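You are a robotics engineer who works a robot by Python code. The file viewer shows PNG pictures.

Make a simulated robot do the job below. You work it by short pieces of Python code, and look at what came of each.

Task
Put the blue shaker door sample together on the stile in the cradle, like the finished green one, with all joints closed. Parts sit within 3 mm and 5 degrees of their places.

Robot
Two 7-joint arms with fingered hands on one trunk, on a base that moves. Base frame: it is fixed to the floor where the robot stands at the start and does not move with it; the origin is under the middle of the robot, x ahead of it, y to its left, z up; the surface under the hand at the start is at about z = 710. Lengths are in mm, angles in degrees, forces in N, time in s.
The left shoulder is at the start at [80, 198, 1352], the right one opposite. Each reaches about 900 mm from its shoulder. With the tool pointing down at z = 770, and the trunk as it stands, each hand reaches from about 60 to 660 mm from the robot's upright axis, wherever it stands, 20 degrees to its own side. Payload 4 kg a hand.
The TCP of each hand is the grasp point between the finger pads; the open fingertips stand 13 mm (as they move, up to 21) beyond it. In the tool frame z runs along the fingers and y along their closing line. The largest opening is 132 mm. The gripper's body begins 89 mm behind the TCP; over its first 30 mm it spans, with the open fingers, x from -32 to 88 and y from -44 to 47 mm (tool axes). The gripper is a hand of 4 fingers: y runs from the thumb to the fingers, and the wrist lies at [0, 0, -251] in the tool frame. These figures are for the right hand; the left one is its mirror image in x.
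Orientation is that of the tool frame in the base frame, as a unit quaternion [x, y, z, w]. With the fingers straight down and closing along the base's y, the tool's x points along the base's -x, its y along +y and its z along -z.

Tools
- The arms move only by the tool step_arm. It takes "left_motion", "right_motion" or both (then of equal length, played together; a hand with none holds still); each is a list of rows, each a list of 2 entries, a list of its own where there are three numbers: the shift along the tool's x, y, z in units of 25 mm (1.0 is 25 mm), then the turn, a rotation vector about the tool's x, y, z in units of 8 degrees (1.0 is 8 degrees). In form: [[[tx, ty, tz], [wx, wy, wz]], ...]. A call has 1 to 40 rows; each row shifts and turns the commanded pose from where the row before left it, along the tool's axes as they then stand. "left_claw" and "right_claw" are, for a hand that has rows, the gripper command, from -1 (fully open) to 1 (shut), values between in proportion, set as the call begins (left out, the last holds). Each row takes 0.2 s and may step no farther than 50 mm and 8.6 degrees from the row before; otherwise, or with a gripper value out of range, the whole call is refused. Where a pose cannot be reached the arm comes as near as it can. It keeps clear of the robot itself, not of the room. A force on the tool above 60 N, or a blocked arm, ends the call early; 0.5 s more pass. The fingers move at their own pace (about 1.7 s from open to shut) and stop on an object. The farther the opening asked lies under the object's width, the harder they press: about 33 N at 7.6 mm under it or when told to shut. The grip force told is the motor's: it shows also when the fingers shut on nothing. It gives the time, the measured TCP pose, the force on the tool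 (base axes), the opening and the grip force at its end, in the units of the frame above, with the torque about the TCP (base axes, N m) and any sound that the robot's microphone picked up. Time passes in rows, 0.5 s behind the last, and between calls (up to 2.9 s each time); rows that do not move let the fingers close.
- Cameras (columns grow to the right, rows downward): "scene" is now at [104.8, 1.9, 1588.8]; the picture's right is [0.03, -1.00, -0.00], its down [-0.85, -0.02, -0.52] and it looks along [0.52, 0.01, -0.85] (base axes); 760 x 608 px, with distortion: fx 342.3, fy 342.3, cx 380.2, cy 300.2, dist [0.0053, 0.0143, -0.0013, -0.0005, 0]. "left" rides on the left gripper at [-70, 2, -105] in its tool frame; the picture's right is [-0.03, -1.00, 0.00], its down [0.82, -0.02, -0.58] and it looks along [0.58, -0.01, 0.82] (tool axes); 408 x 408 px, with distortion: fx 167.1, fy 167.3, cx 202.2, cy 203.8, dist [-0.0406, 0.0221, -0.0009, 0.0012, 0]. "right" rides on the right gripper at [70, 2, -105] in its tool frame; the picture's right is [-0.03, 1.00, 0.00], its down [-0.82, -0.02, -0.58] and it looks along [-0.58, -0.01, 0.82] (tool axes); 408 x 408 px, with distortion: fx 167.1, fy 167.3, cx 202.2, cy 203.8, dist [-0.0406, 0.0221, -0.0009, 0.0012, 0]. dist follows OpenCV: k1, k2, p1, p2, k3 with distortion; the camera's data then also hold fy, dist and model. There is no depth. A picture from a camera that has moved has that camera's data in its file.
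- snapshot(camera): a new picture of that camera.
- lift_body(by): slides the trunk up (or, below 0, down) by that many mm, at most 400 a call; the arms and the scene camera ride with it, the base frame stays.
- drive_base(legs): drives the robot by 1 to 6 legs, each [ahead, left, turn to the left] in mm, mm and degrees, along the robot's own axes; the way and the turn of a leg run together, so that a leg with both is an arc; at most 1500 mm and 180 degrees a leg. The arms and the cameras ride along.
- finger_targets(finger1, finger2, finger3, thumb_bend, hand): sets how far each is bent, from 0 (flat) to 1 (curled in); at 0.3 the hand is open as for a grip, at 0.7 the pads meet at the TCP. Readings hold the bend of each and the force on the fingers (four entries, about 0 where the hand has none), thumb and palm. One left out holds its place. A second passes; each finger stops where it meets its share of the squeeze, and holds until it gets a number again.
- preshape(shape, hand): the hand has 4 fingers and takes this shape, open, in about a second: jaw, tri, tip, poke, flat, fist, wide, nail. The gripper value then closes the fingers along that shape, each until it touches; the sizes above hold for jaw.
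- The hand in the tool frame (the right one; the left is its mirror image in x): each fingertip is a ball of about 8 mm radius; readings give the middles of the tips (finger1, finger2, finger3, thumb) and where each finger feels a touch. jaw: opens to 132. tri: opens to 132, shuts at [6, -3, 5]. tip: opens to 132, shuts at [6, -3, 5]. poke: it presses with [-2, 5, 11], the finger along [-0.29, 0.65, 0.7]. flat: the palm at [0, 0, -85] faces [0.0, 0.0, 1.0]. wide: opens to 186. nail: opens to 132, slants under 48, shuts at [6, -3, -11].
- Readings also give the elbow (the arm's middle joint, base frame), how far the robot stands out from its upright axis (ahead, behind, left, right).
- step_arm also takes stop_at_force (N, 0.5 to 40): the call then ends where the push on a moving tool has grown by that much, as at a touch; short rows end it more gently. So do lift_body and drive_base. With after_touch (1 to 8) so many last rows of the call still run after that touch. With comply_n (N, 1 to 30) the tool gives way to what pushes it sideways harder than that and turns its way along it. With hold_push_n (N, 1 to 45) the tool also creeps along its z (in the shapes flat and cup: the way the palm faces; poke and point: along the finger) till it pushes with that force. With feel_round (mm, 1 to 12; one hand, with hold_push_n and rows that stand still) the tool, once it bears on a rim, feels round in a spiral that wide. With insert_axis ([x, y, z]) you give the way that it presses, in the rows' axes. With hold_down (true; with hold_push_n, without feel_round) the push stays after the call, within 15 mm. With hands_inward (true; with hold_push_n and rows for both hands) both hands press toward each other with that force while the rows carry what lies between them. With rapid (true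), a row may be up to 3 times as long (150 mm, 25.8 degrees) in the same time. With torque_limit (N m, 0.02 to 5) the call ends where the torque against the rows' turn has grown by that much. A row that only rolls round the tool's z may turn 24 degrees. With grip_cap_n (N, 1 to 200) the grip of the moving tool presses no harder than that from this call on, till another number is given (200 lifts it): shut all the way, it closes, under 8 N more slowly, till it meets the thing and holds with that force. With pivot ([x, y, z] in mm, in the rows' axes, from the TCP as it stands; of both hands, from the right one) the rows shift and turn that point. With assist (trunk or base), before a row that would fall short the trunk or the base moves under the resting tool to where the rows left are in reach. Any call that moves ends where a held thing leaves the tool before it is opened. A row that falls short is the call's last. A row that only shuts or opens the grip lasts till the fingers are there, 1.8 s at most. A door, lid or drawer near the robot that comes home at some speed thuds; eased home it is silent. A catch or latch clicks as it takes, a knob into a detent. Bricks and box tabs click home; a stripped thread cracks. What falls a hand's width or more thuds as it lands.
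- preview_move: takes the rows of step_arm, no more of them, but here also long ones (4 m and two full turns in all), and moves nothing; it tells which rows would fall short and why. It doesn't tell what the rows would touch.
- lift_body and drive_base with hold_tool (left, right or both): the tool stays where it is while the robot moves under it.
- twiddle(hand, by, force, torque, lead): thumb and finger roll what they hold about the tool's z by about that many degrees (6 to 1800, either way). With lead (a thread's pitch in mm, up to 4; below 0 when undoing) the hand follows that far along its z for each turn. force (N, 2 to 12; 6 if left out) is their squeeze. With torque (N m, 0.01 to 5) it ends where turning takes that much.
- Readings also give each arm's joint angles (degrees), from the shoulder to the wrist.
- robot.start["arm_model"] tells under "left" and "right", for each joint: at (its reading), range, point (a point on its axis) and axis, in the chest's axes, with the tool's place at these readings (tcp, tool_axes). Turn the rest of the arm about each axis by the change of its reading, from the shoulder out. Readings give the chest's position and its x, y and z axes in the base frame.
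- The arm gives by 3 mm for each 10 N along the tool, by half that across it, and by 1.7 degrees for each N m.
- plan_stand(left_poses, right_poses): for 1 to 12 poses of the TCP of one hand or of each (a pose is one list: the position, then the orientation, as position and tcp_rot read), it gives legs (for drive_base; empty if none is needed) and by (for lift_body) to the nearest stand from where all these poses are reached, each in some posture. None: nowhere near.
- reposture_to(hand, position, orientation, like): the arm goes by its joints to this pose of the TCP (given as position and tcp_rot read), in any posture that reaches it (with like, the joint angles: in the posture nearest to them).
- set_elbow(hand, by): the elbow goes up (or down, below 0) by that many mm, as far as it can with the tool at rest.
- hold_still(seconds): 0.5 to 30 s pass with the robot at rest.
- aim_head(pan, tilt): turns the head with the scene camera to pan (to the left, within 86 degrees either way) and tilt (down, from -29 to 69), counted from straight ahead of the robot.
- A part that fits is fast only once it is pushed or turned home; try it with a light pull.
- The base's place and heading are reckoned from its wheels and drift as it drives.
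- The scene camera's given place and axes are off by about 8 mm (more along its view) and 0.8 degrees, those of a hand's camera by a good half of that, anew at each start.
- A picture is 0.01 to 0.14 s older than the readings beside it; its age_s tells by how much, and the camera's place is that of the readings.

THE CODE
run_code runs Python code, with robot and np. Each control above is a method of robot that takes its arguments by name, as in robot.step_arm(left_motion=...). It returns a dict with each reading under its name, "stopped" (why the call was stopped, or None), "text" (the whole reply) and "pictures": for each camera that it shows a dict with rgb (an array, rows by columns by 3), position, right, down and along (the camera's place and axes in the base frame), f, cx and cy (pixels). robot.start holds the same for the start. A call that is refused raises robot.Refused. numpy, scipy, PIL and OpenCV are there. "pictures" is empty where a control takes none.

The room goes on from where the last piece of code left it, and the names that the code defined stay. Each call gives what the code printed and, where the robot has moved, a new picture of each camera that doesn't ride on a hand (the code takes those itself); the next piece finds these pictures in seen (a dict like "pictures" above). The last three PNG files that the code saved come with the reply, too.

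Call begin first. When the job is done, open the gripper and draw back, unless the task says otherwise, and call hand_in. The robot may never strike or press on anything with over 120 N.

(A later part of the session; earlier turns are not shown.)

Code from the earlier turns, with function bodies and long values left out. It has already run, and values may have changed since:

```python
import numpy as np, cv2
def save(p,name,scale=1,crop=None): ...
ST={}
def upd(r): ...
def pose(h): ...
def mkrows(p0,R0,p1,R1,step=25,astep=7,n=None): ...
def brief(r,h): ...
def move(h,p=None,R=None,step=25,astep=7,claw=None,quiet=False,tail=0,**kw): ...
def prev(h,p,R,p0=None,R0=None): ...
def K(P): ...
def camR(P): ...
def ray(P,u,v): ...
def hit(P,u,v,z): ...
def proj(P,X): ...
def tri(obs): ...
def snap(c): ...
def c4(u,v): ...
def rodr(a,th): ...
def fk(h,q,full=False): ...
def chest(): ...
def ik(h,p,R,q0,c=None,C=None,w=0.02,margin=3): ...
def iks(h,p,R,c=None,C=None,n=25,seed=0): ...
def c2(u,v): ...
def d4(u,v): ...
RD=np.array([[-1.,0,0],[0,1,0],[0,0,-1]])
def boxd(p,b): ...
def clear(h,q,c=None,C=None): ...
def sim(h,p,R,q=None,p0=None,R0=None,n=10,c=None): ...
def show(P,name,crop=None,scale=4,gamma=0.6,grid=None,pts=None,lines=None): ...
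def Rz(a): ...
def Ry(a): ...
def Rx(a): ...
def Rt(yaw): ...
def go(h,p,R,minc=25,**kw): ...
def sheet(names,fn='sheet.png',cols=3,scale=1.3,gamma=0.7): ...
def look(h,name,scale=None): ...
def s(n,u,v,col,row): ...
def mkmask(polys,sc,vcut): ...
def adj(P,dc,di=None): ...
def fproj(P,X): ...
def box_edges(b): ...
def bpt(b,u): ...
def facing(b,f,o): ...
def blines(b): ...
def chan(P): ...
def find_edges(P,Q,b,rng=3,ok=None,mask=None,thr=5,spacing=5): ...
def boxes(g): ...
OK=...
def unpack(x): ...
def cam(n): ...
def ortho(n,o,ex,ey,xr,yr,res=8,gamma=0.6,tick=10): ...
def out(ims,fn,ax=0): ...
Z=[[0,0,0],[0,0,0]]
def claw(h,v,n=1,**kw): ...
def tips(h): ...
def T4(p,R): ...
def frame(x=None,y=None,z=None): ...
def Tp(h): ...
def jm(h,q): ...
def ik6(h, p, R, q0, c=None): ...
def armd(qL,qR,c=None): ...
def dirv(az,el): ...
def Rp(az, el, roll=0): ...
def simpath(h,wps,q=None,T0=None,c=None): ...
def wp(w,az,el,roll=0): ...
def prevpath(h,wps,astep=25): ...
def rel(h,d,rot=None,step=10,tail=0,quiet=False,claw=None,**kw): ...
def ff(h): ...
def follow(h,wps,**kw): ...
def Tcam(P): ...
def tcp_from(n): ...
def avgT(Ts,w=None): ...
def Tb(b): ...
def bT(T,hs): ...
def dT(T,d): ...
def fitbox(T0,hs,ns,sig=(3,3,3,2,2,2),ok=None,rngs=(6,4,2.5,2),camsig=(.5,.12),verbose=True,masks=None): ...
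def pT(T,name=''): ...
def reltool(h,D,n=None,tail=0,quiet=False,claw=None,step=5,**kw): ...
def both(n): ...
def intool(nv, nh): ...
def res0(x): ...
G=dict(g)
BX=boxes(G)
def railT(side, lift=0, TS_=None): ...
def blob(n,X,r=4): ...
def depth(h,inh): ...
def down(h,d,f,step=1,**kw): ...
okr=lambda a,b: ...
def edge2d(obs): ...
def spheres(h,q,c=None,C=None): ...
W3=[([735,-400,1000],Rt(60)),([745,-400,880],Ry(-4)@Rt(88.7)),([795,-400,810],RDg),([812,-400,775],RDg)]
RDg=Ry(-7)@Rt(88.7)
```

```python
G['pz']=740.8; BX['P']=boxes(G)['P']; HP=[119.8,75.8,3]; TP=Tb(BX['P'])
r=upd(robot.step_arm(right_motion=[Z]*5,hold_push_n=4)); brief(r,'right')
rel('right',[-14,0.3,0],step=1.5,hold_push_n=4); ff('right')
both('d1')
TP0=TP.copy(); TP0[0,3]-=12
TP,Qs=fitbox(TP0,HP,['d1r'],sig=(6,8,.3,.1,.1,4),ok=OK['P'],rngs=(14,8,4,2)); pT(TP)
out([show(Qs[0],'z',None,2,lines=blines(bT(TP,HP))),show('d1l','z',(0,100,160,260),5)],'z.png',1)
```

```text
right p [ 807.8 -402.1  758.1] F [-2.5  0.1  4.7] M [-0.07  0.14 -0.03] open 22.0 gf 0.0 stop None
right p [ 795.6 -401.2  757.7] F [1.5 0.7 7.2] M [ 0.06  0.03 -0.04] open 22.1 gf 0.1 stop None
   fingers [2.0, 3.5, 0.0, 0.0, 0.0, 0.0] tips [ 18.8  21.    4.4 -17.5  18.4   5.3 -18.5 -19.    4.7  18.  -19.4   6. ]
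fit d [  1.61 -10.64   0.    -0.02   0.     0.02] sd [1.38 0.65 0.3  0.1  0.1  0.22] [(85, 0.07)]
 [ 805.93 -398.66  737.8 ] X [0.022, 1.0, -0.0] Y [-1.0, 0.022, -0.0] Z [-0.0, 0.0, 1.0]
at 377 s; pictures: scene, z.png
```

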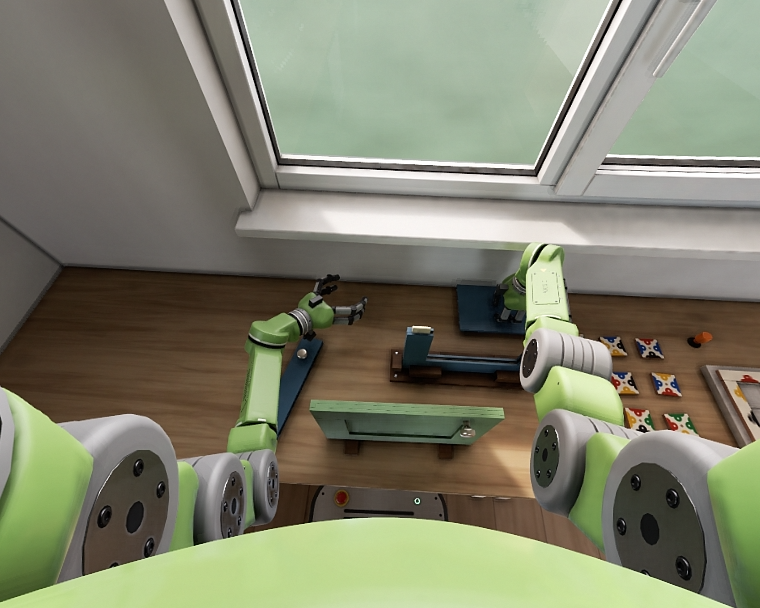

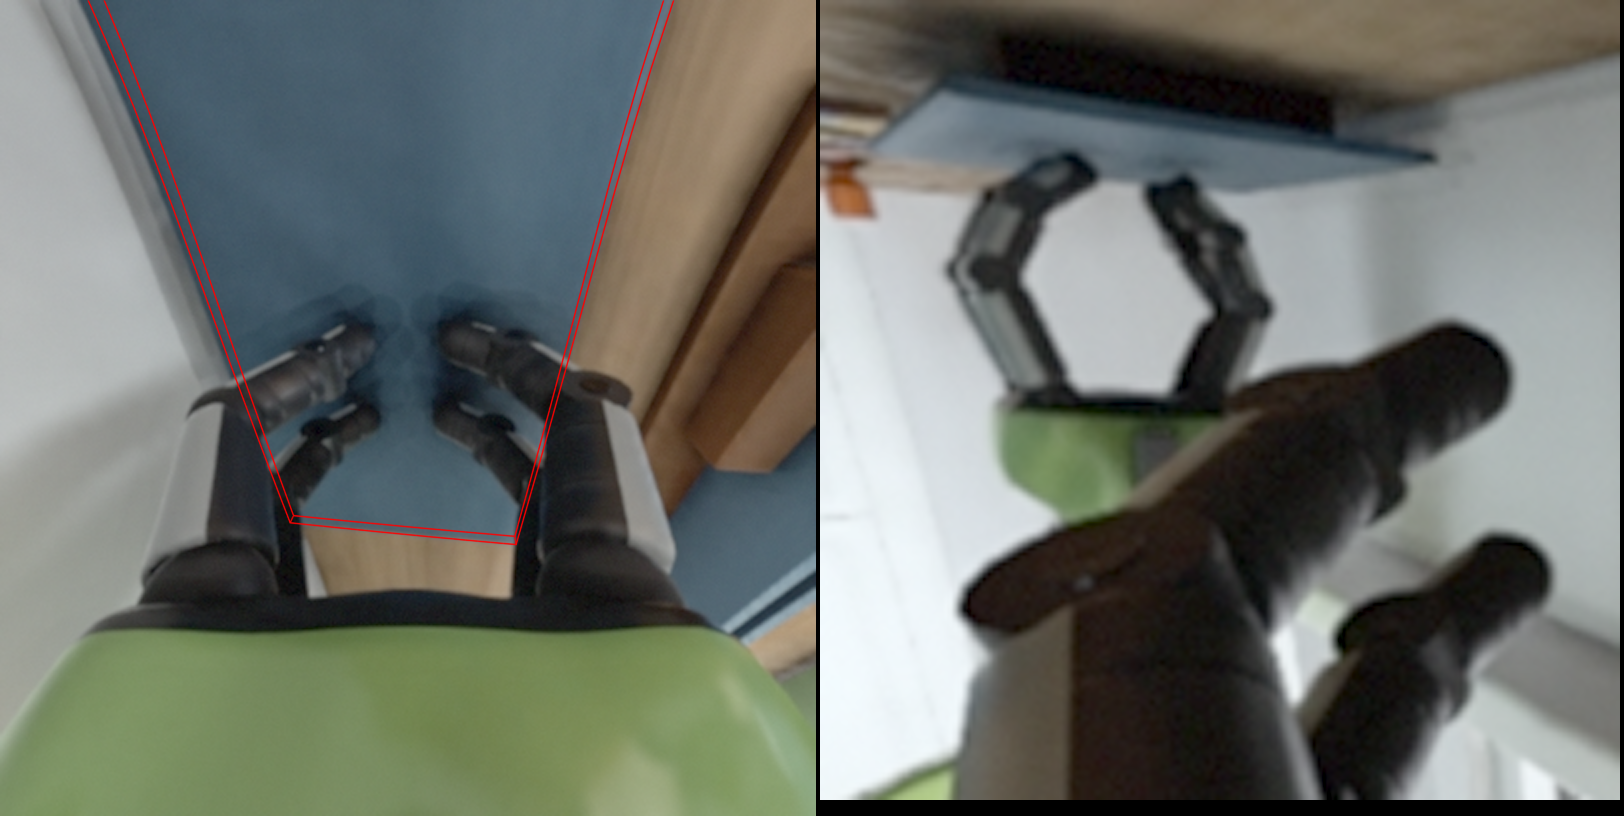

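```python
rel('right',[0,0,30],step=8)
RDg=Ry(-7)@Rt(-1.3)
go('right',[800,-400,785],RDg,minc=8,step=10,stop_at_force=8)
r=upd(robot.preshape(shape='wide',hand='right')); print(ST['right_opening'],tips('right').ravel())
go('right',[808,-400,765],RDg,minc=8,step=10,stop_at_force=6)
r=down('right',30,3); ff('right'); print(ST['right_joint angles'],clear('right',ST['right_joint angles']))
both('d2')
out([show(cam('d2r'),'z',None,2,lines=blines(bT(TP,HP))),show('d2l','z',(0,100,160,260),5)],'z.png',1)
```

```text
right p [ 791.5 -400.3  784.6] F [-0.1  0.4  0.2] M [0.01 0.02 0.02] open 21.7 gf 0.1 stop None
right p [ 803.1 -400.9  786.2] F [ 0.  -0.2 -0.5] M [ 0.01 -0.02 -0.03] open 21.7 gf 0.1 stop None
   err [ 3.1 -0.9  1.2] ang 0.5 J [14.9, 21.8, 24.8, 37.0, 155.0, 91.1, 49.4]
   clearance (19, 'sill', 'wr')
149.0 [  18.1  101.1  -10.8  -18.   101.1  -12.5  -18.  -100.8  -12.    17.4  -96.1   -8.9]
right p [ 806.3 -398.4  763.3] F [-0.3  0.3 -0.1] M [-0.02  0.   -0.02] open 186.0 gf 0.0 stop None
   err [-1.7  1.6 -1.7] ang 0.3 J [14.6, 27.1, 18.9, 32.7, 157.2, 85.5, 51.5]
   clearance (15, 'sill', 'wr')
z [807.9, -399.3, 736.8] F [-0.1, 0.2, 3.4] M [0.02, 0.05, 0.01] | stopped in row 30 (right hand): the force on the tool changed by as mu []
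   fingers [1.5, 0.0, 0.1, 0.0, 1.2, 0.0] tips [  18.1  101.9  -13.4  -18.1  102.4  -13.4  -19.  -102.   -13.1   20.  -100.8  -14.4]
[14.5, 34.7, 9.7, 26.9, 160.6, 76.4, 54.6] {'green': (94, 'fa0'), 'sill': (17, 'fa'), 'wall': (51, 'wr'), 'window': (143, 'wr'), 'table': (52, 'kn'), 'railA': (36, 'fa'), 'stile1': (65, 'cam'), 'railB': (149, 'fa0'), 'stile2': (438, 'kn'), 'stile2b': (465, 'kn')}
at 390 s; pictures: scene, z.png
```

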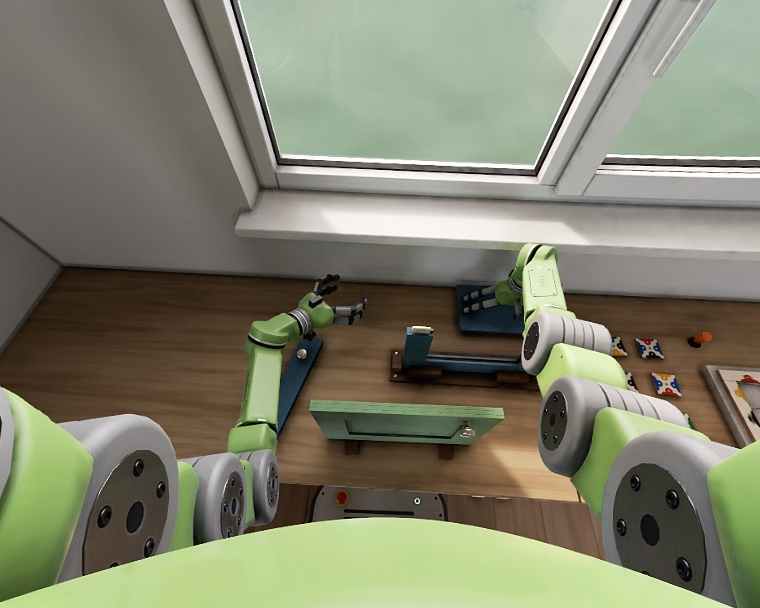

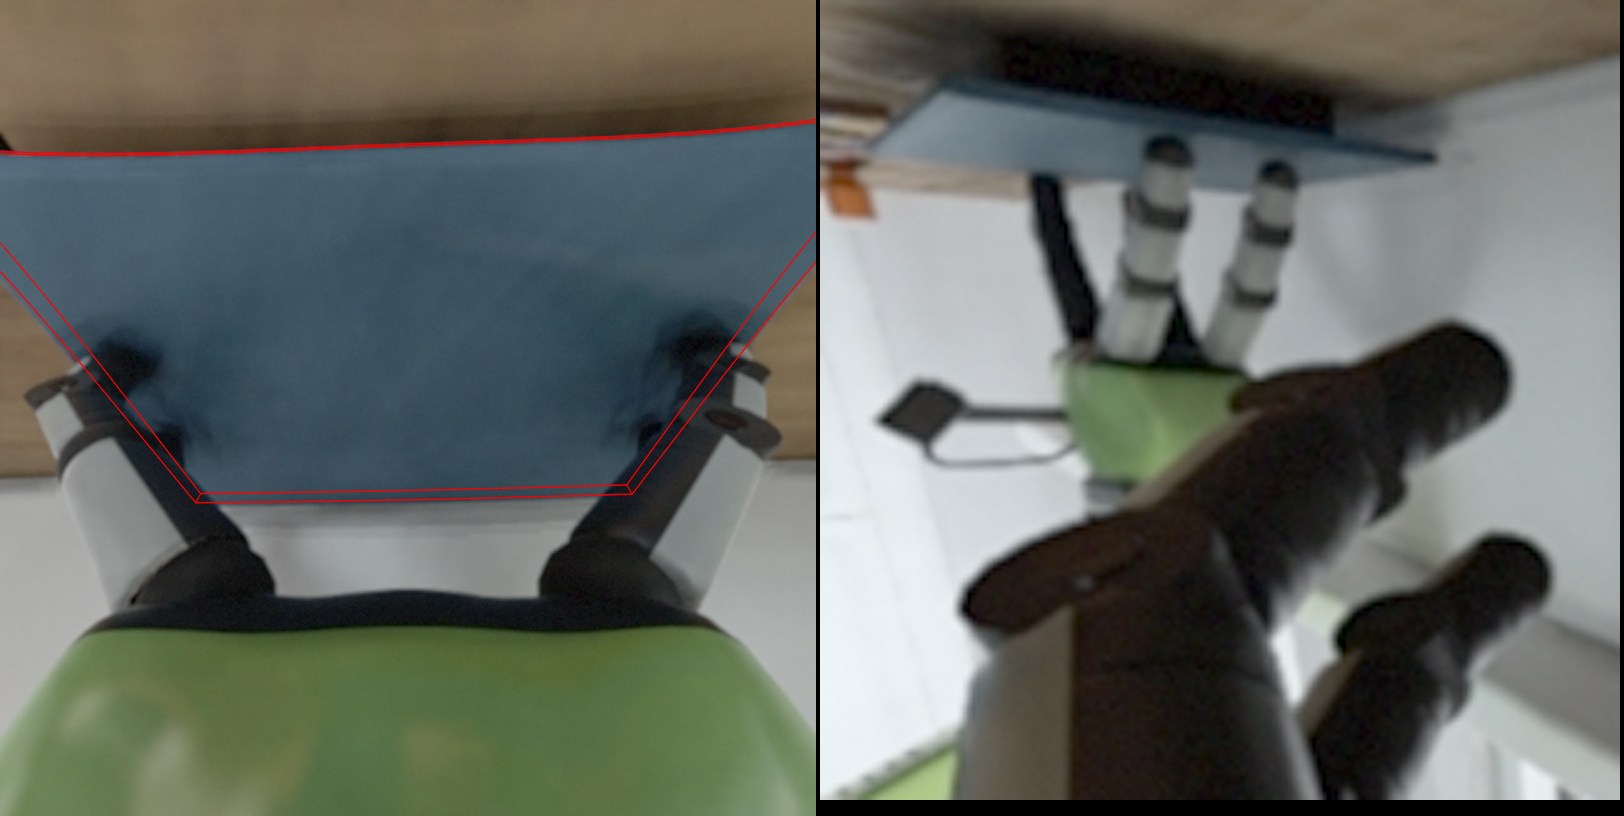

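```python
r=upd(robot.step_arm(right_motion=[Z]*4,hold_push_n=5)); brief(r,'right')
rel('right',[-14,0.3,0],step=1.5,hold_push_n=5); ff('right')
both('d3')
TP0=TP.copy(); TP0[0,3]-=7
TP,Qs=fitbox(TP0,HP,['d3r'],sig=(6,8,.3,.1,.1,4),ok=OK['P'],rngs=(16,8,4,2)); pT(TP)
print(clear('right',ST['right_joint angles']))
out([show(Qs[0],'z',None,2,lines=blines(bT(TP,HP))),show('d3l','z',(0,100,160,260),5)],'z.png',1)
```

```text
right p [ 808.5 -398.5  736.2] F [-0.1  0.4  4.3] M [-0.09  0.07 -0.03] open 185.0 gf 0.0 stop None
right p [ 795.1 -398.8  735.1] F [ 0.4 -0.2  5.2] M [ 0.1   0.12 -0.03] open 185.4 gf 0.1 stop None
   fingers [2.9, 0.0, 0.0, 0.1, 2.2, 0.0] tips [  18.2  101.8  -12.9  -18.1  102.4  -13.4  -19.  -102.   -13.1   18.  -100.2  -13.6]
fit d [-0.62 -7.5   0.25  0.01  0.03  0.14] sd [0.7  0.52 0.26 0.08 0.09 0.13] [(136, 0.11)]
 [ 806.41 -399.44  738.05] X [0.019, 1.0, -0.001] Y [-1.0, 0.019, -0.0] Z [-0.0, 0.001, 1.0]
{'green': (76, 'fa0'), 'sill': (29, 'fa'), 'wall': (63, 'wr'), 'window': (155, 'wr'), 'table': (52, 'kn'), 'railA': (27, 'fa'), 'stile1': (56, 'cam'), 'railB': (146, 'fa0'), 'stile2': (438, 'kn'), 'stile2b': (464, 'kn')}
at 394 s; pictures: scene, z.png
```

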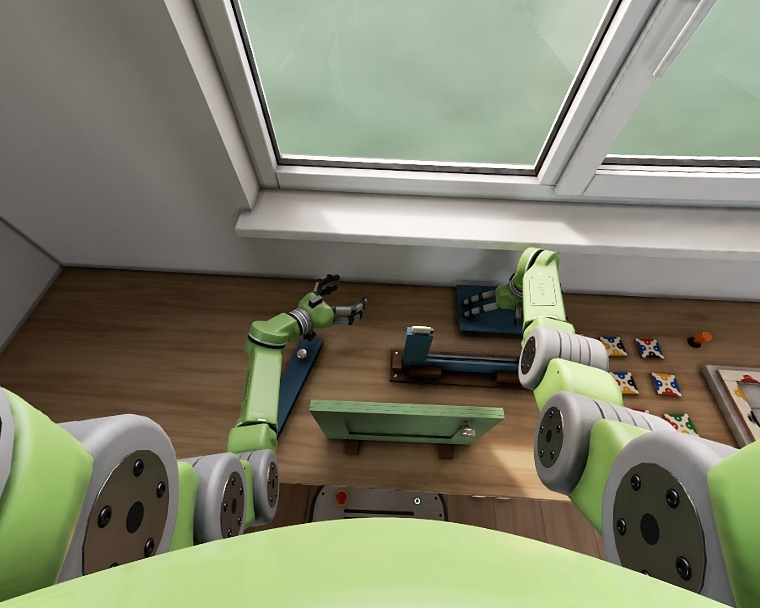

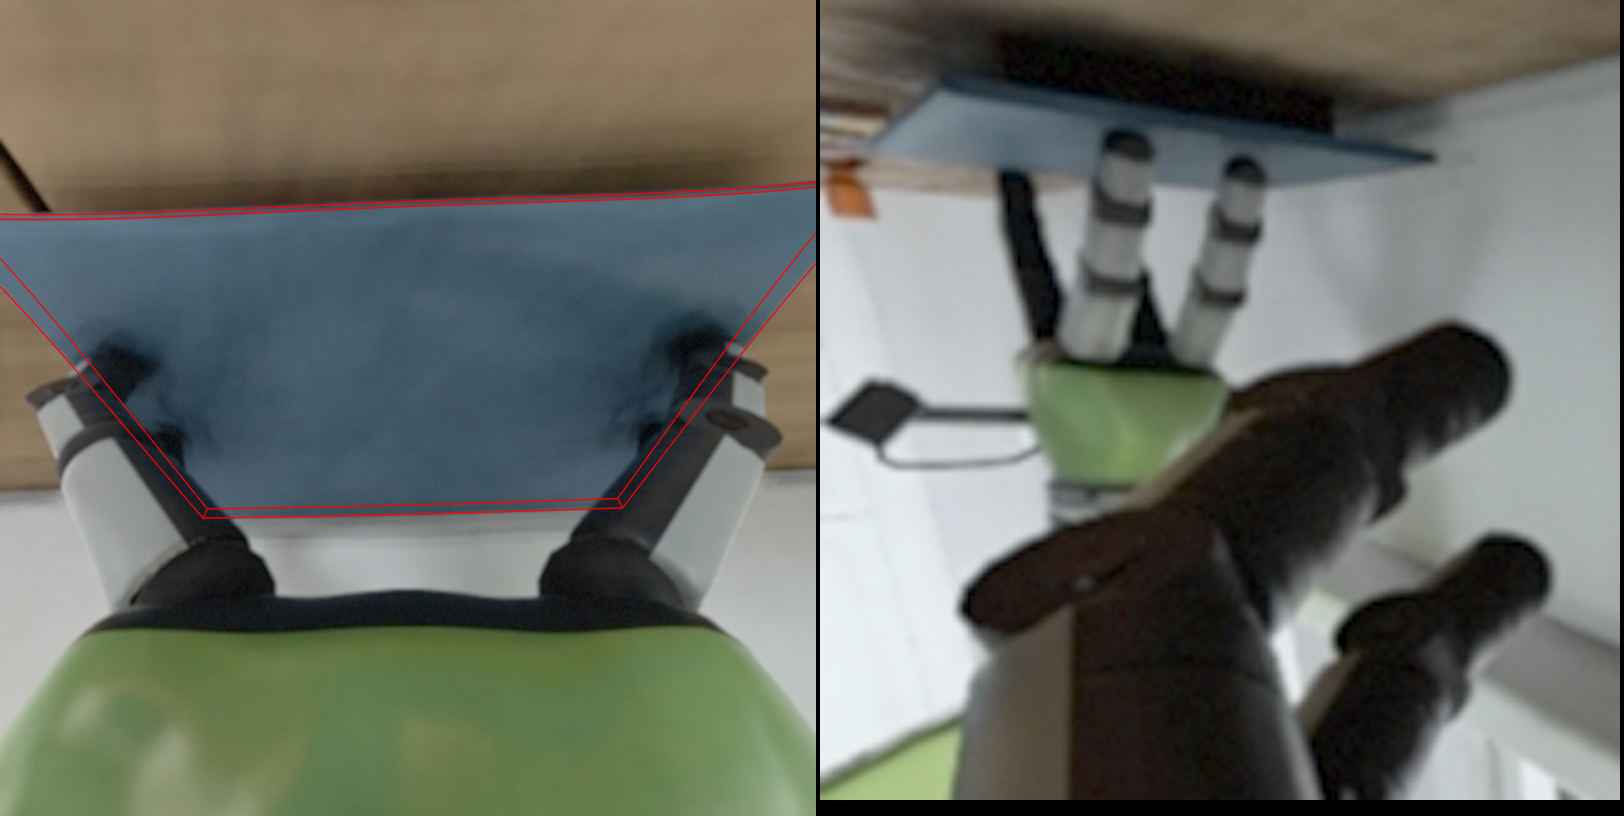

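```python
r=upd(robot.step_arm(right_motion=[Z]*6,hold_push_n=14)); brief(r,'right')
r=rel('right',[-5,0,0],step=1,hold_push_n=14); ff('right'); print([l for l in r['text'].split('\n') if 'touch' in l or 'feel' in l])
r=upd(robot.hold_still(seconds=0.6)); brief(r,'right')
both('d4')
TP,Qs=fitbox(TP,HP,['d4r'],sig=(6,8,.3,.1,.1,4),ok=OK['P'],rngs=(10,8,4,2)); pT(TP)
for n,u,v in[('d3r',10,245.5),('d3r',400,234.5),('d2r',10,238.5),('d2r',400,230.5),('x2',345,130),('x2',400,50),('x1',330,150),('x1',385,15)]: print(n,hit(cam(n),u,v,710.3))
out([show('d3r','z',(0,215,70,275),10,0.8,grid=10),show('x2','z',(320,130,408,240),6,0.8,grid=10)],'z.png',1)
```

```text
right p [ 797.5 -397.4  735.1] F [-1.7  2.1 14. ] M [0.2  0.29 0.01] open 185.8 gf 0.1 stop None
right p [ 795.4 -398.6  736.6] F [ 3.3  1.6 11.7] M [ 0.26  0.3  -0.07] open 184.5 gf 0.1 stop None
   fingers [7.6, 0.0, 0.0, 0.0, 5.2, 0.0] tips [  17.8  100.7  -11.8  -18.1  102.4  -13.4  -19.  -102.   -13.1   18.6 -101.6  -13.8]
['right_touch: [[19.2, 101.2, -7.3], -, -, [18.7, -100.8, -8.6]]']
right p [ 794.5 -398.6  735.3] F [ 3.8  0.1 12.3] M [ 0.2   0.29 -0.02] open 185.8 gf 0.1 stop None
fit d [-0.32  1.5   0.53  0.01  0.01 -0.21] sd [0.73 0.53 0.26 0.09 0.09 0.13] [(117, 0.14)]
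 [ 804.91 -399.73  738.58] X [0.023, 1.0, -0.001] Y [-1.0, 0.023, 0.0] Z [0.0, 0.001, 1.0]
d3r [ 892.81 -668.23  710.3 ]
d3r [ 899.8  -146.12  710.3 ]
d2r [ 891.07 -658.02  710.3 ]
d2r [ 902.28 -153.28  710.3 ]
x2 [880.42 -98.79 710.3 ]
x2 [889.87 -61.62 710.3 ]
x1 [ 905.63 -126.48  710.3 ]
x1 [904.31 -42.06 710.3 ]
at 397 s; pictures: scene, z.png
```

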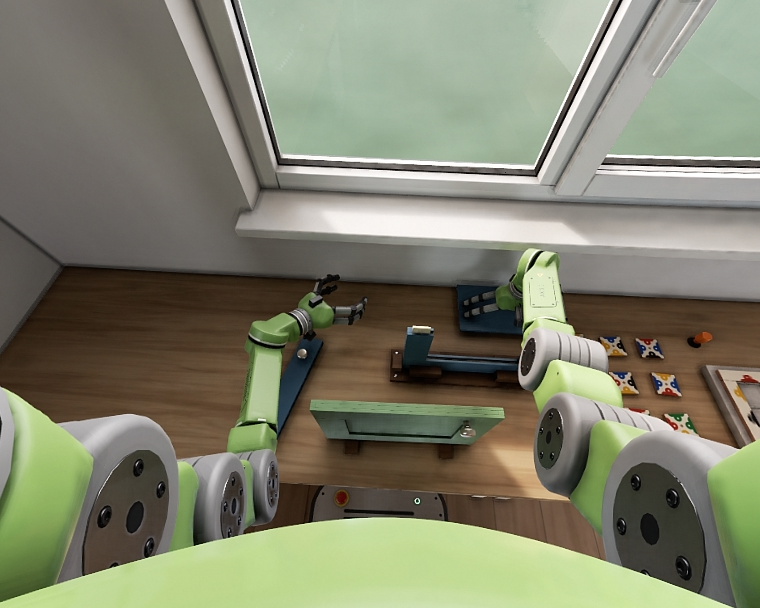

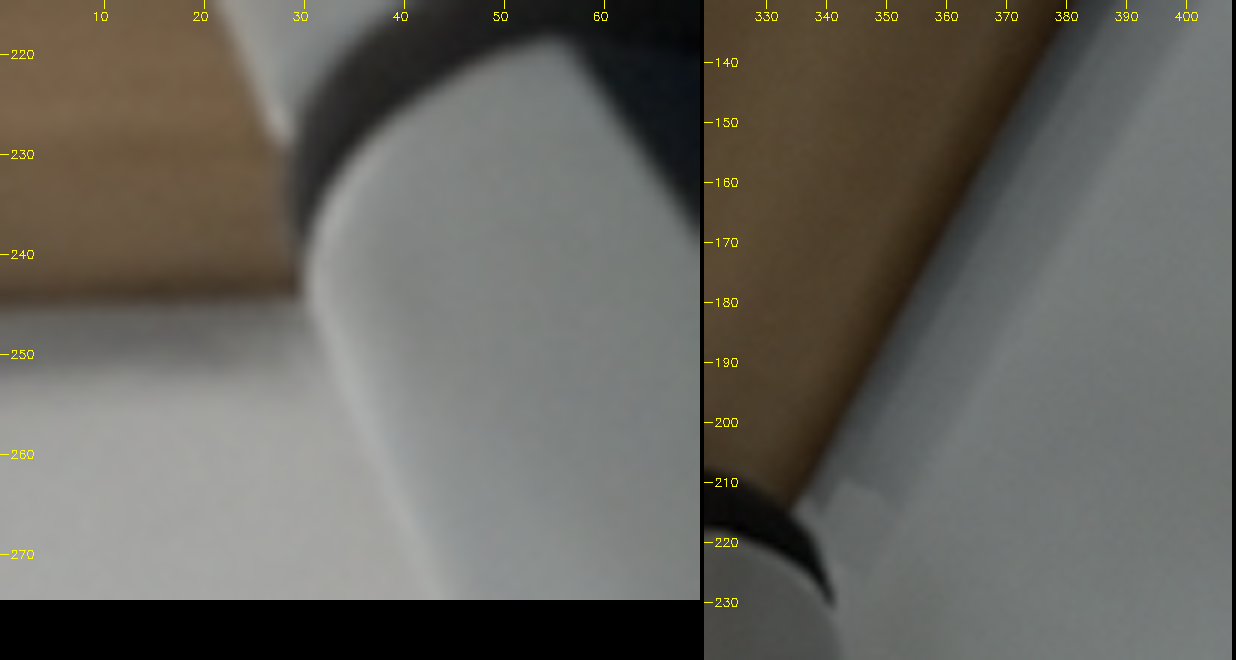

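```python
r=rel('right',[-8,0,0],step=0.8,hold_push_n=14); ff('right')
r=upd(robot.hold_still(seconds=0.6)); brief(r,'right')
both('d5')
TP0=TP.copy(); TP0[0,3]-=3
TP,Qs=fitbox(TP0,HP,['d5r'],sig=(6,8,.3,.1,.1,4),ok=OK['P'],rngs=(12,8,4,2)); pT(TP)
print(clear('right',ST['right_joint angles']))
out([show(n,'z',(0,105,160,145),8,0.5) for n in('d3l','d4l','d5l')],'z.png',0)
```

```text
right p [ 788.1 -395.9  736.7] F [ 4.1  1.3 16.1] M [0.2  0.36 0.02] open 185.9 gf 0.0 stop None
   fingers [9.1, 0.0, 0.1, 0.1, 7.0, 0.1] tips [  18.2  101.8  -12.   -18.1  102.4  -13.4  -19.  -102.   -13.1   18.3 -102.2  -15.3]
right p [ 787.9 -396.2  736.7] F [ 4.   0.6 15.6] M [0.03 0.31 0.07] open 185.9 gf 0.0 stop None
fit d [ 0.67 -1.69  0.19  0.01  0.   -0.15] sd [0.77 0.54 0.26 0.09 0.1  0.14] [(95, 0.16)]
 [ 803.61 -399.1   738.77] X [0.025, 1.0, -0.001] Y [-1.0, 0.025, 0.0] Z [0.0, 0.001, 1.0]
{'green': (67, 'fa0'), 'sill': (38, 'fa'), 'wall': (72, 'wr'), 'window': (164, 'wr'), 'table': (52, 'kn'), 'railA': (23, 'fa'), 'stile1': (50, 'cam'), 'railB': (145, 'fa'), 'stile2': (438, 'kn'), 'stile2b': (464, 'kn')}
at 400 s; pictures: scene, z.png
```

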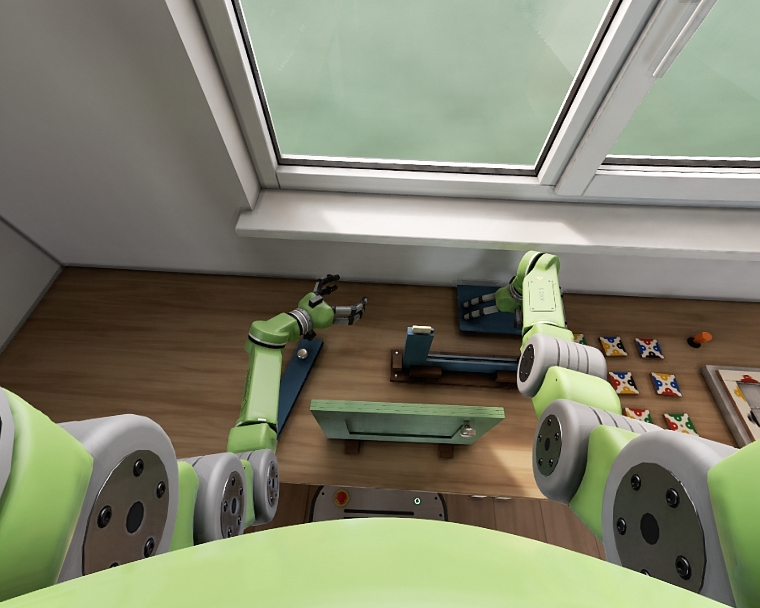

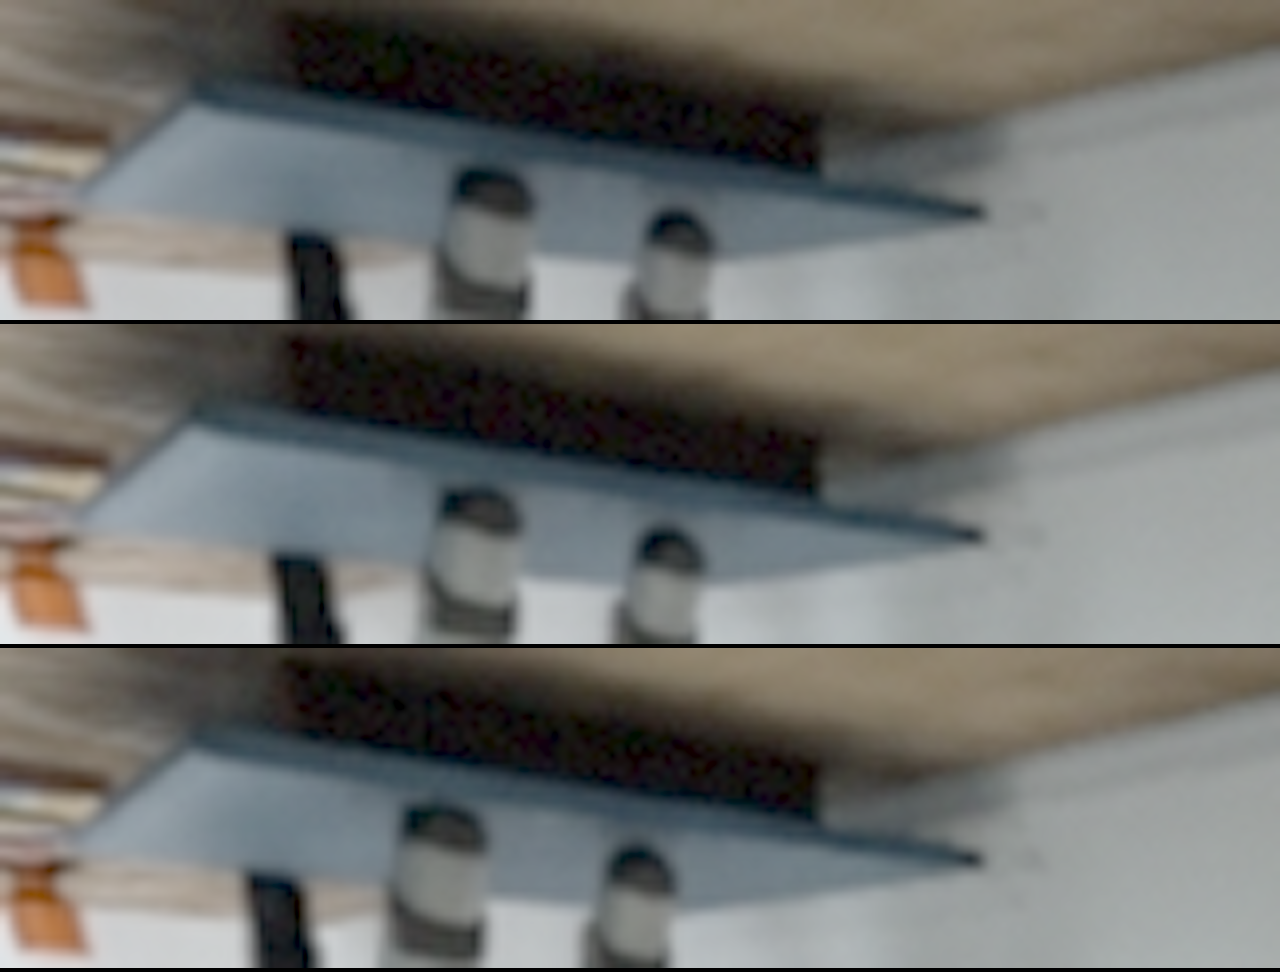

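```python
rel('right',[0,0,45],step=8)
r=upd(robot.preshape(shape='flat',hand='right')); r=upd(robot.hold_still(seconds=1.0)); print(ST['right_opening'],tips('right').ravel(),ST['right_bend'])
look('right','e0')
TP,Qs=fitbox(TP,HP,['e0','d2r','d3r'],sig=(6,8,.3,.1,.1,4),ok=OK['P'],rngs=(8,4,2)); pT(TP)
show(Qs[0],'z',None,2,lines=blines(bT(TP,HP)))
c,C=chest()
for dz in(0,25,45):
    simpath('right',[([770,-330,800],Rt(0)),([745,-290,800],Rt(90)),([730,-230,800],Rt(178)),([720,-225,751],Rt(178)),([685,-280,751],Rt(178))],c=c+[0,0,dz])
```

```text
right p [ 782.2 -398.1  770.1] F [ 0.  -0.3 -0.2] M [ 0.02  0.   -0.03] open 185.4 gf 0.0 stop None
0.0 [ 18.6  32.8  16.6 -18.    8.9  14.2 -17.5  -8.9  13.7  18.9  22.6   2.5] [0.5, 0.65, 0.65, 0.3]
fit d [-0.48 -2.29  0.28 -0.02  0.01  0.24] sd [0.44 0.31 0.22 0.07 0.09 0.08] [(182, 0.1), (86, 0.08), (136, 0.1)]
 [ 805.88 -399.64  739.05] X [0.021, 1.0, -0.001] Y [-1.0, 0.021, -0.0] Z [-0.0, 0.001, 1.0]
sim right [ 770. -330.  800.] q [  7.  15.  31.  41. 146. 106.  50.] maxerr 0 {'green': (59, 'fa0'), 'sill': (32, 'wr'), 'wall': (75, 'wr'), 'railA': (35, 'cam'), 'stile1': (79, 'cam')}
sim right [ 745. -290.  800.] q [  2.   4.  44.  39. 146. 106. -36.] maxerr 0 {'green': (53, 'fa0'), 'sill': (35, 'wr'), 'wall': (68, 'kn'), 'railA': (52, 'cam'), 'stile1': (56, 'kn')}
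sim right [ 730. -230.  800.] q [  -5.   -2.   54.   33.  148.  103. -115.] maxerr 0 {'green': (53, 'fa0'), 'sill': (36, 'cam'), 'wall': (69, 'cam'), 'stile1': (53, 'kn'), 'railB': (50, 'wr')}
sim right [ 720. -225.  751.] q [  -6.    1.   46.   32.  152.   94. -110.] maxerr 0 {'green': (30, 'fa0'), 'sill': (41, 'cam'), 'wall': (70, 'cam'), 'table': (69, 'kn'), 'stile1': (31, 'kn'), 'railB': (36, 'fa')}
sim right [ 685. -280.  751.] q [   1.  -10.   53.   37.  151.   96. -119.] maxerr 0 {'green': (11, 'fa0'), 'table': (69, 'kn'), 'railA': (54, 'kn'), 'stile1': (1, 'kn'), 'railB': (29, 'kn')}
sim right [ 770. -330.  800.] q [  7.  18.  27.  39. 149. 100.  52.] maxerr 0 {'green': (77, 'fa0'), 'sill': (32, 'wr'), 'wall': (75, 'wr'), 'railA': (35, 'cam'), 'stile1': (79, 'cam')}
sim right [ 745. -290.  800.] q [  2.   7.  39.  37. 149. 101. -34.] maxerr 0 {'green': (67, 'fa0'), 'sill': (35, 'wr'), 'wall': (68, 'kn'), 'railA': (52, 'cam'), 'stile1': (56, 'kn')}
sim right [ 730. -230.  800.] q [  -5.    1.   49.   32.  150.   99. -113.] maxerr 0 {'green': (66, 'fa0'), 'sill': (36, 'cam'), 'wall': (69, 'cam'), 'stile1': (53, 'kn'), 'railB': (50, 'wr')}
sim right [ 720. -225.  751.] q [  -6.    5.   40.   30.  154.   89. -108.] maxerr 0 {'green': (43, 'fa0'), 'sill': (41, 'cam'), 'wall': (70, 'cam'), 'table': (69, 'kn'), 'stile1': (31, 'kn'), 'railB': (39, 'wr')}
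sim right [ 685. -280.  751.] q [   1.   -7.   48.   36.  153.   92. -117.] maxerr 0 {'green': (24, 'fa0'), 'table': (69, 'kn'), 'railA': (54, 'kn'), 'stile1': (1, 'kn'), 'railB': (29, 'kn')}
sim right [ 770. -330.  800.] q [  7.  21.  23.  36. 151.  95.  54.] maxerr 0 {'sill': (32, 'wr'), 'wall': (75, 'wr'), 'railA': (35, 'cam'), 'stile1': (79, 'cam')}
sim right [ 745. -290.  800.] q [  2.   9.  35.  36. 151.  96. -32.] maxerr 0 {'green': (79, 'fa0'), 'sill': (35, 'wr'), 'wall': (68, 'kn'), 'railA': (52, 'cam'), 'stile1': (56, 'kn')}
sim right [ 730. -230.  800.] q [  -5.    4.   44.   31.  151.   95. -111.] maxerr 0 {'green': (76, 'fa0'), 'sill': (36, 'cam'), 'wall': (69, 'cam'), 'stile1': (53, 'kn'), 'railB': (50, 'wr')}
sim right [ 720. -225.  751.] q [  -6.    8.   35.   29.  155.   85. -107.] maxerr 0 {'green': (55, 'fa0'), 'sill': (41, 'cam'), 'wall': (70, 'cam'), 'table': (69, 'kn'), 'stile1': (31, 'kn'), 'railB': (39, 'wr')}
sim right [ 685. -280.  751.] q [   1.   -4.   43.   35.  154.   88. -115.] maxerr 0 {'green': (35, 'fa0'), 'table': (69, 'kn'), 'railA': (54, 'kn'), 'stile1': (1, 'kn'), 'railB': (29, 'kn')}
at 404 s; pictures: scene, z.png
```

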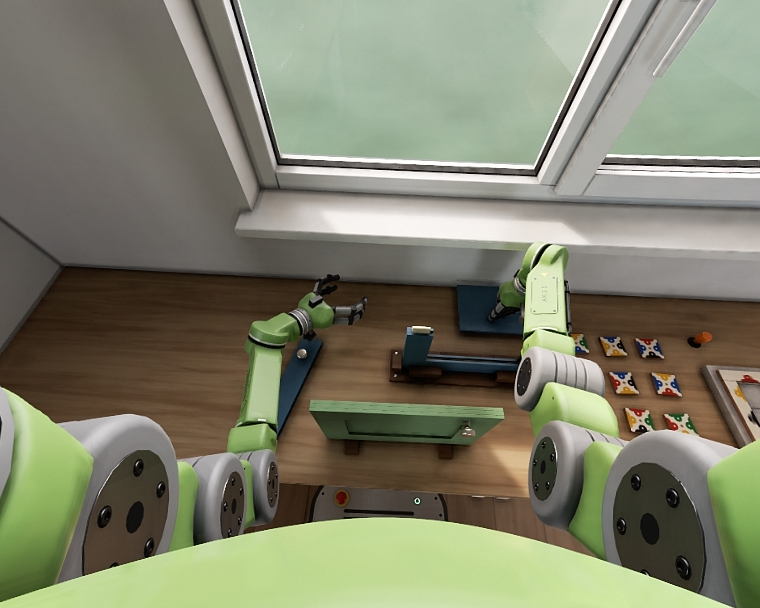

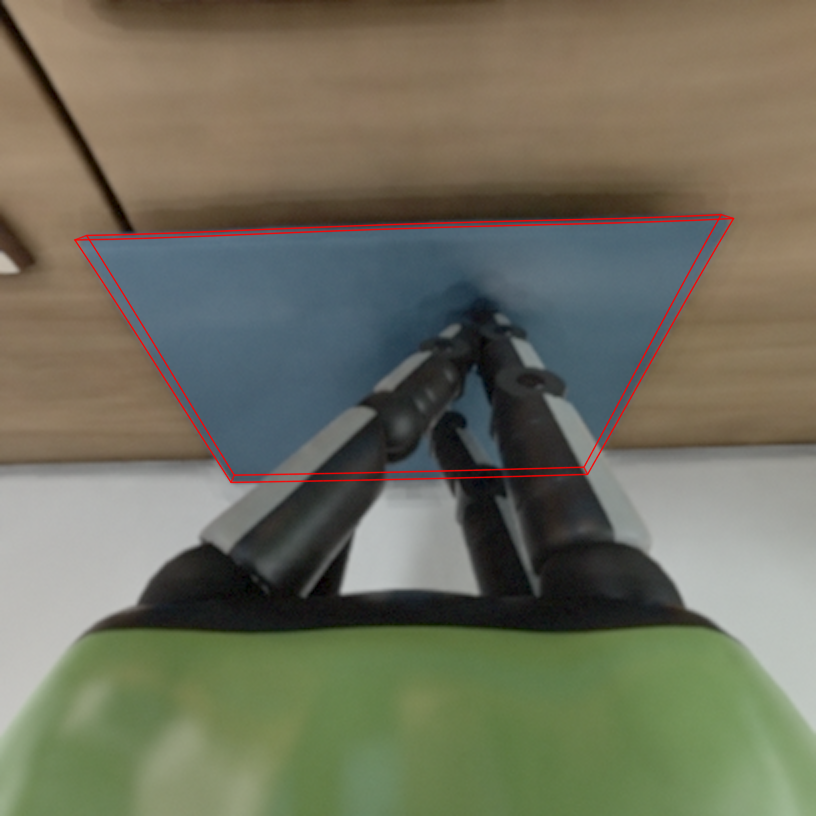

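```python
rel('right',[-5,0,25],step=10,quiet=True)
r=upd(robot.lift_body(by=40)); print(r['chest position'])
ST['right_opening']=0
follow('right',[([760,-320,830],Rt(0)),([745,-280,820],Rt(90)),([728,-228,800],Rt(178.7))],step=15,minc=15,stop_at_force=8)
print(tips('right'))
go('right',[723.5,-228,751.5],Rt(178.7),step=6,minc=15,stop_at_force=4,tail=2)
both('e1')
out([show(cam('e1r'),'z',None,2,lines=blines(bT(TP,HP))),show('e1l','z',(0,60,160,220),5)],'z.png',1)
```

```text
[200.7, -72.8, 1388.9]
right p [ 758.8 -320.8  830.9] F [ 0.6 -0.3  0. ] M [-0.02 -0.02 -0.01] open 0.0 gf 0.2 stop None
   err [-1.2 -0.8  0.9] ang 0.2 J [5.9, 11.9, 32.4, 43.3, 146.3, 105.9, 50.6]
   clearance (44, 'sill', 'wr')
right p [ 745.2 -280.2  819.7] F [-0.5 -1.  -0.4] M [-0.01 -0.02  0.03] open 0.0 gf 0.0 stop None
   err [ 0.2 -0.2 -0.3] ang 0.5 J [1.1, 6.8, 39.5, 39.0, 147.5, 103.3, -33.7]
   clearance (57, 'sill', 'wr')
right p [ 725.7 -226.1  799.2] F [-0.6  0.2 -0.1] M [-0.03  0.    0.02] open 0.0 gf 0.1 stop None
   err [-2.3  1.9 -0.8] ang 0.3 J [-5.5, 2.4, 44.4, 33.9, 150.7, 96.6, -112.3]
   clearance (40, 'sill', 'cam')
[[ 18.6  32.8  16.6]
 [-18.    8.9  14.2]
 [-17.5  -8.9  13.7]
 [ 18.9  22.6   2.5]]
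right p [ 724.1 -228.4  750.8] F [ 1.2 -0.1 -0.4] M [-0.02 -0.04  0.  ] open 0.0 gf 0.1 stop None
   err [ 0.6 -0.4 -0.7] ang 0.3 J [-5.2, 8.4, 34.1, 30.4, 155.1, 86.0, -108.5]
   clearance (35, 'stile1', 'kn')
at 418 s; pictures: scene, z.png
```

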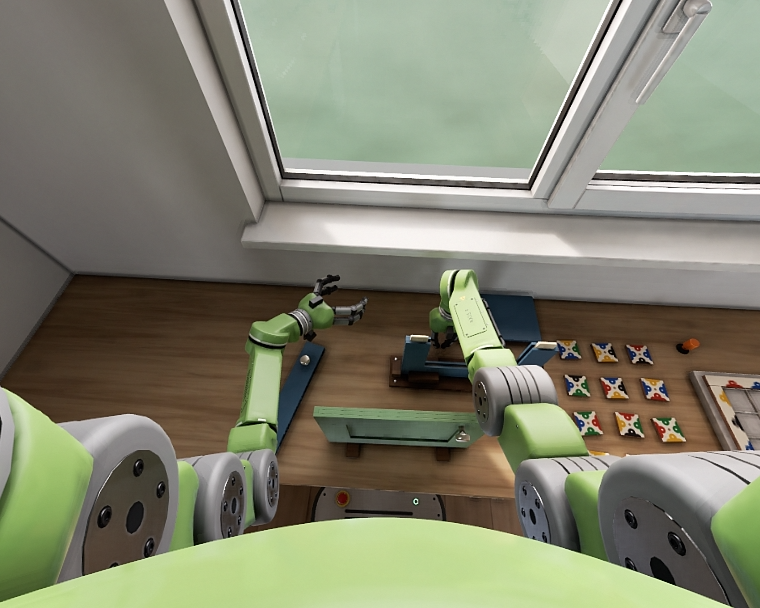

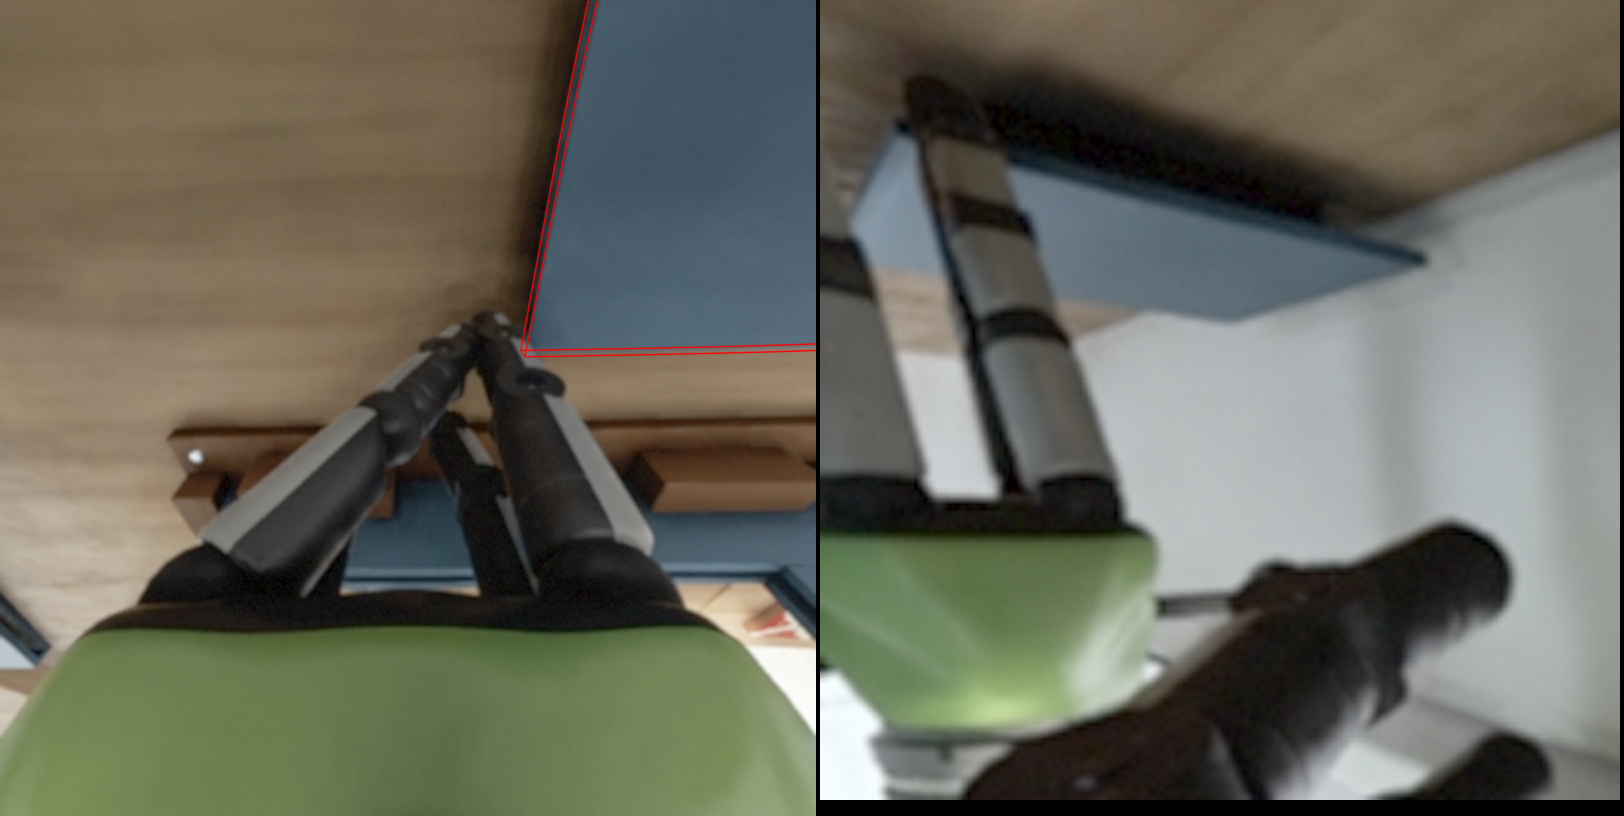

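```python
def fitP(ns,T0,rngs=(16,10,5,2.5,2)):
    T,Qs=fitbox(T0,HP,ns,sig=(8,8,.4,.1,.1,6),ok=OK['P'],rngs=rngs)
    yaw=np.degrees(np.arctan2(T[1,0],T[0,0])); cs=np.array([(T@[a*119.8,b*75.8,0,1])[:2] for a in(1,-1) for b in(1,-1)])
    print('panel',T[:3,3],'yaw %.1f'%yaw,'corners NL,FL,NR,FR',cs.round(0).tolist()); return T,Qs
TP[2,3]=738
rel('right',[0,-10,0],step=2,stop_at_force=4)
rel('right',[-9,-13,0],step=1.5,stop_at_force=4,tail=2); ff('right')
both('e2')
TP,Qs=fitP(['e2r'],T4([805,-406,738],Rz(93.5)))
out([show(Qs[0],'z',None,2,lines=blines(bT(TP,HP))),show(cam('e2l'),'z',(0,60,160,220),5,lines=blines(bT(TP,HP)))],'z.png',1)
```

```text
right p [ 725.  -237.5  751.6] F [-0.2  0.6  0.7] M [0.04 0.02 0.01] open 0.0 gf 0.0 stop None
right p [ 714.6 -250.5  751.3] F [-0.3  0.3 -0.5] M [-0.01  0.03 -0.01] open 0.0 gf 0.1 stop None
   fingers [0.0, 0.1, 0.0, 0.1, 0.0, 0.0] tips [ 18.6  32.8  16.6 -18.    8.9  14.2 -17.5  -8.9  13.7  18.9  22.6   2.5]
fit d [-5.25 -1.83  0.    0.    0.01  0.33] sd [0.63 0.79 0.4  0.1  0.1  0.23] [(63, 0.09)]
panel [ 807.15 -411.13  738.  ] yaw 93.8 corners NL,FL,NR,FR [[724.0, -297.0], [875.0, -287.0], [740.0, -536.0], [891.0, -526.0]]
at 423 s; pictures: scene, z.png
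```

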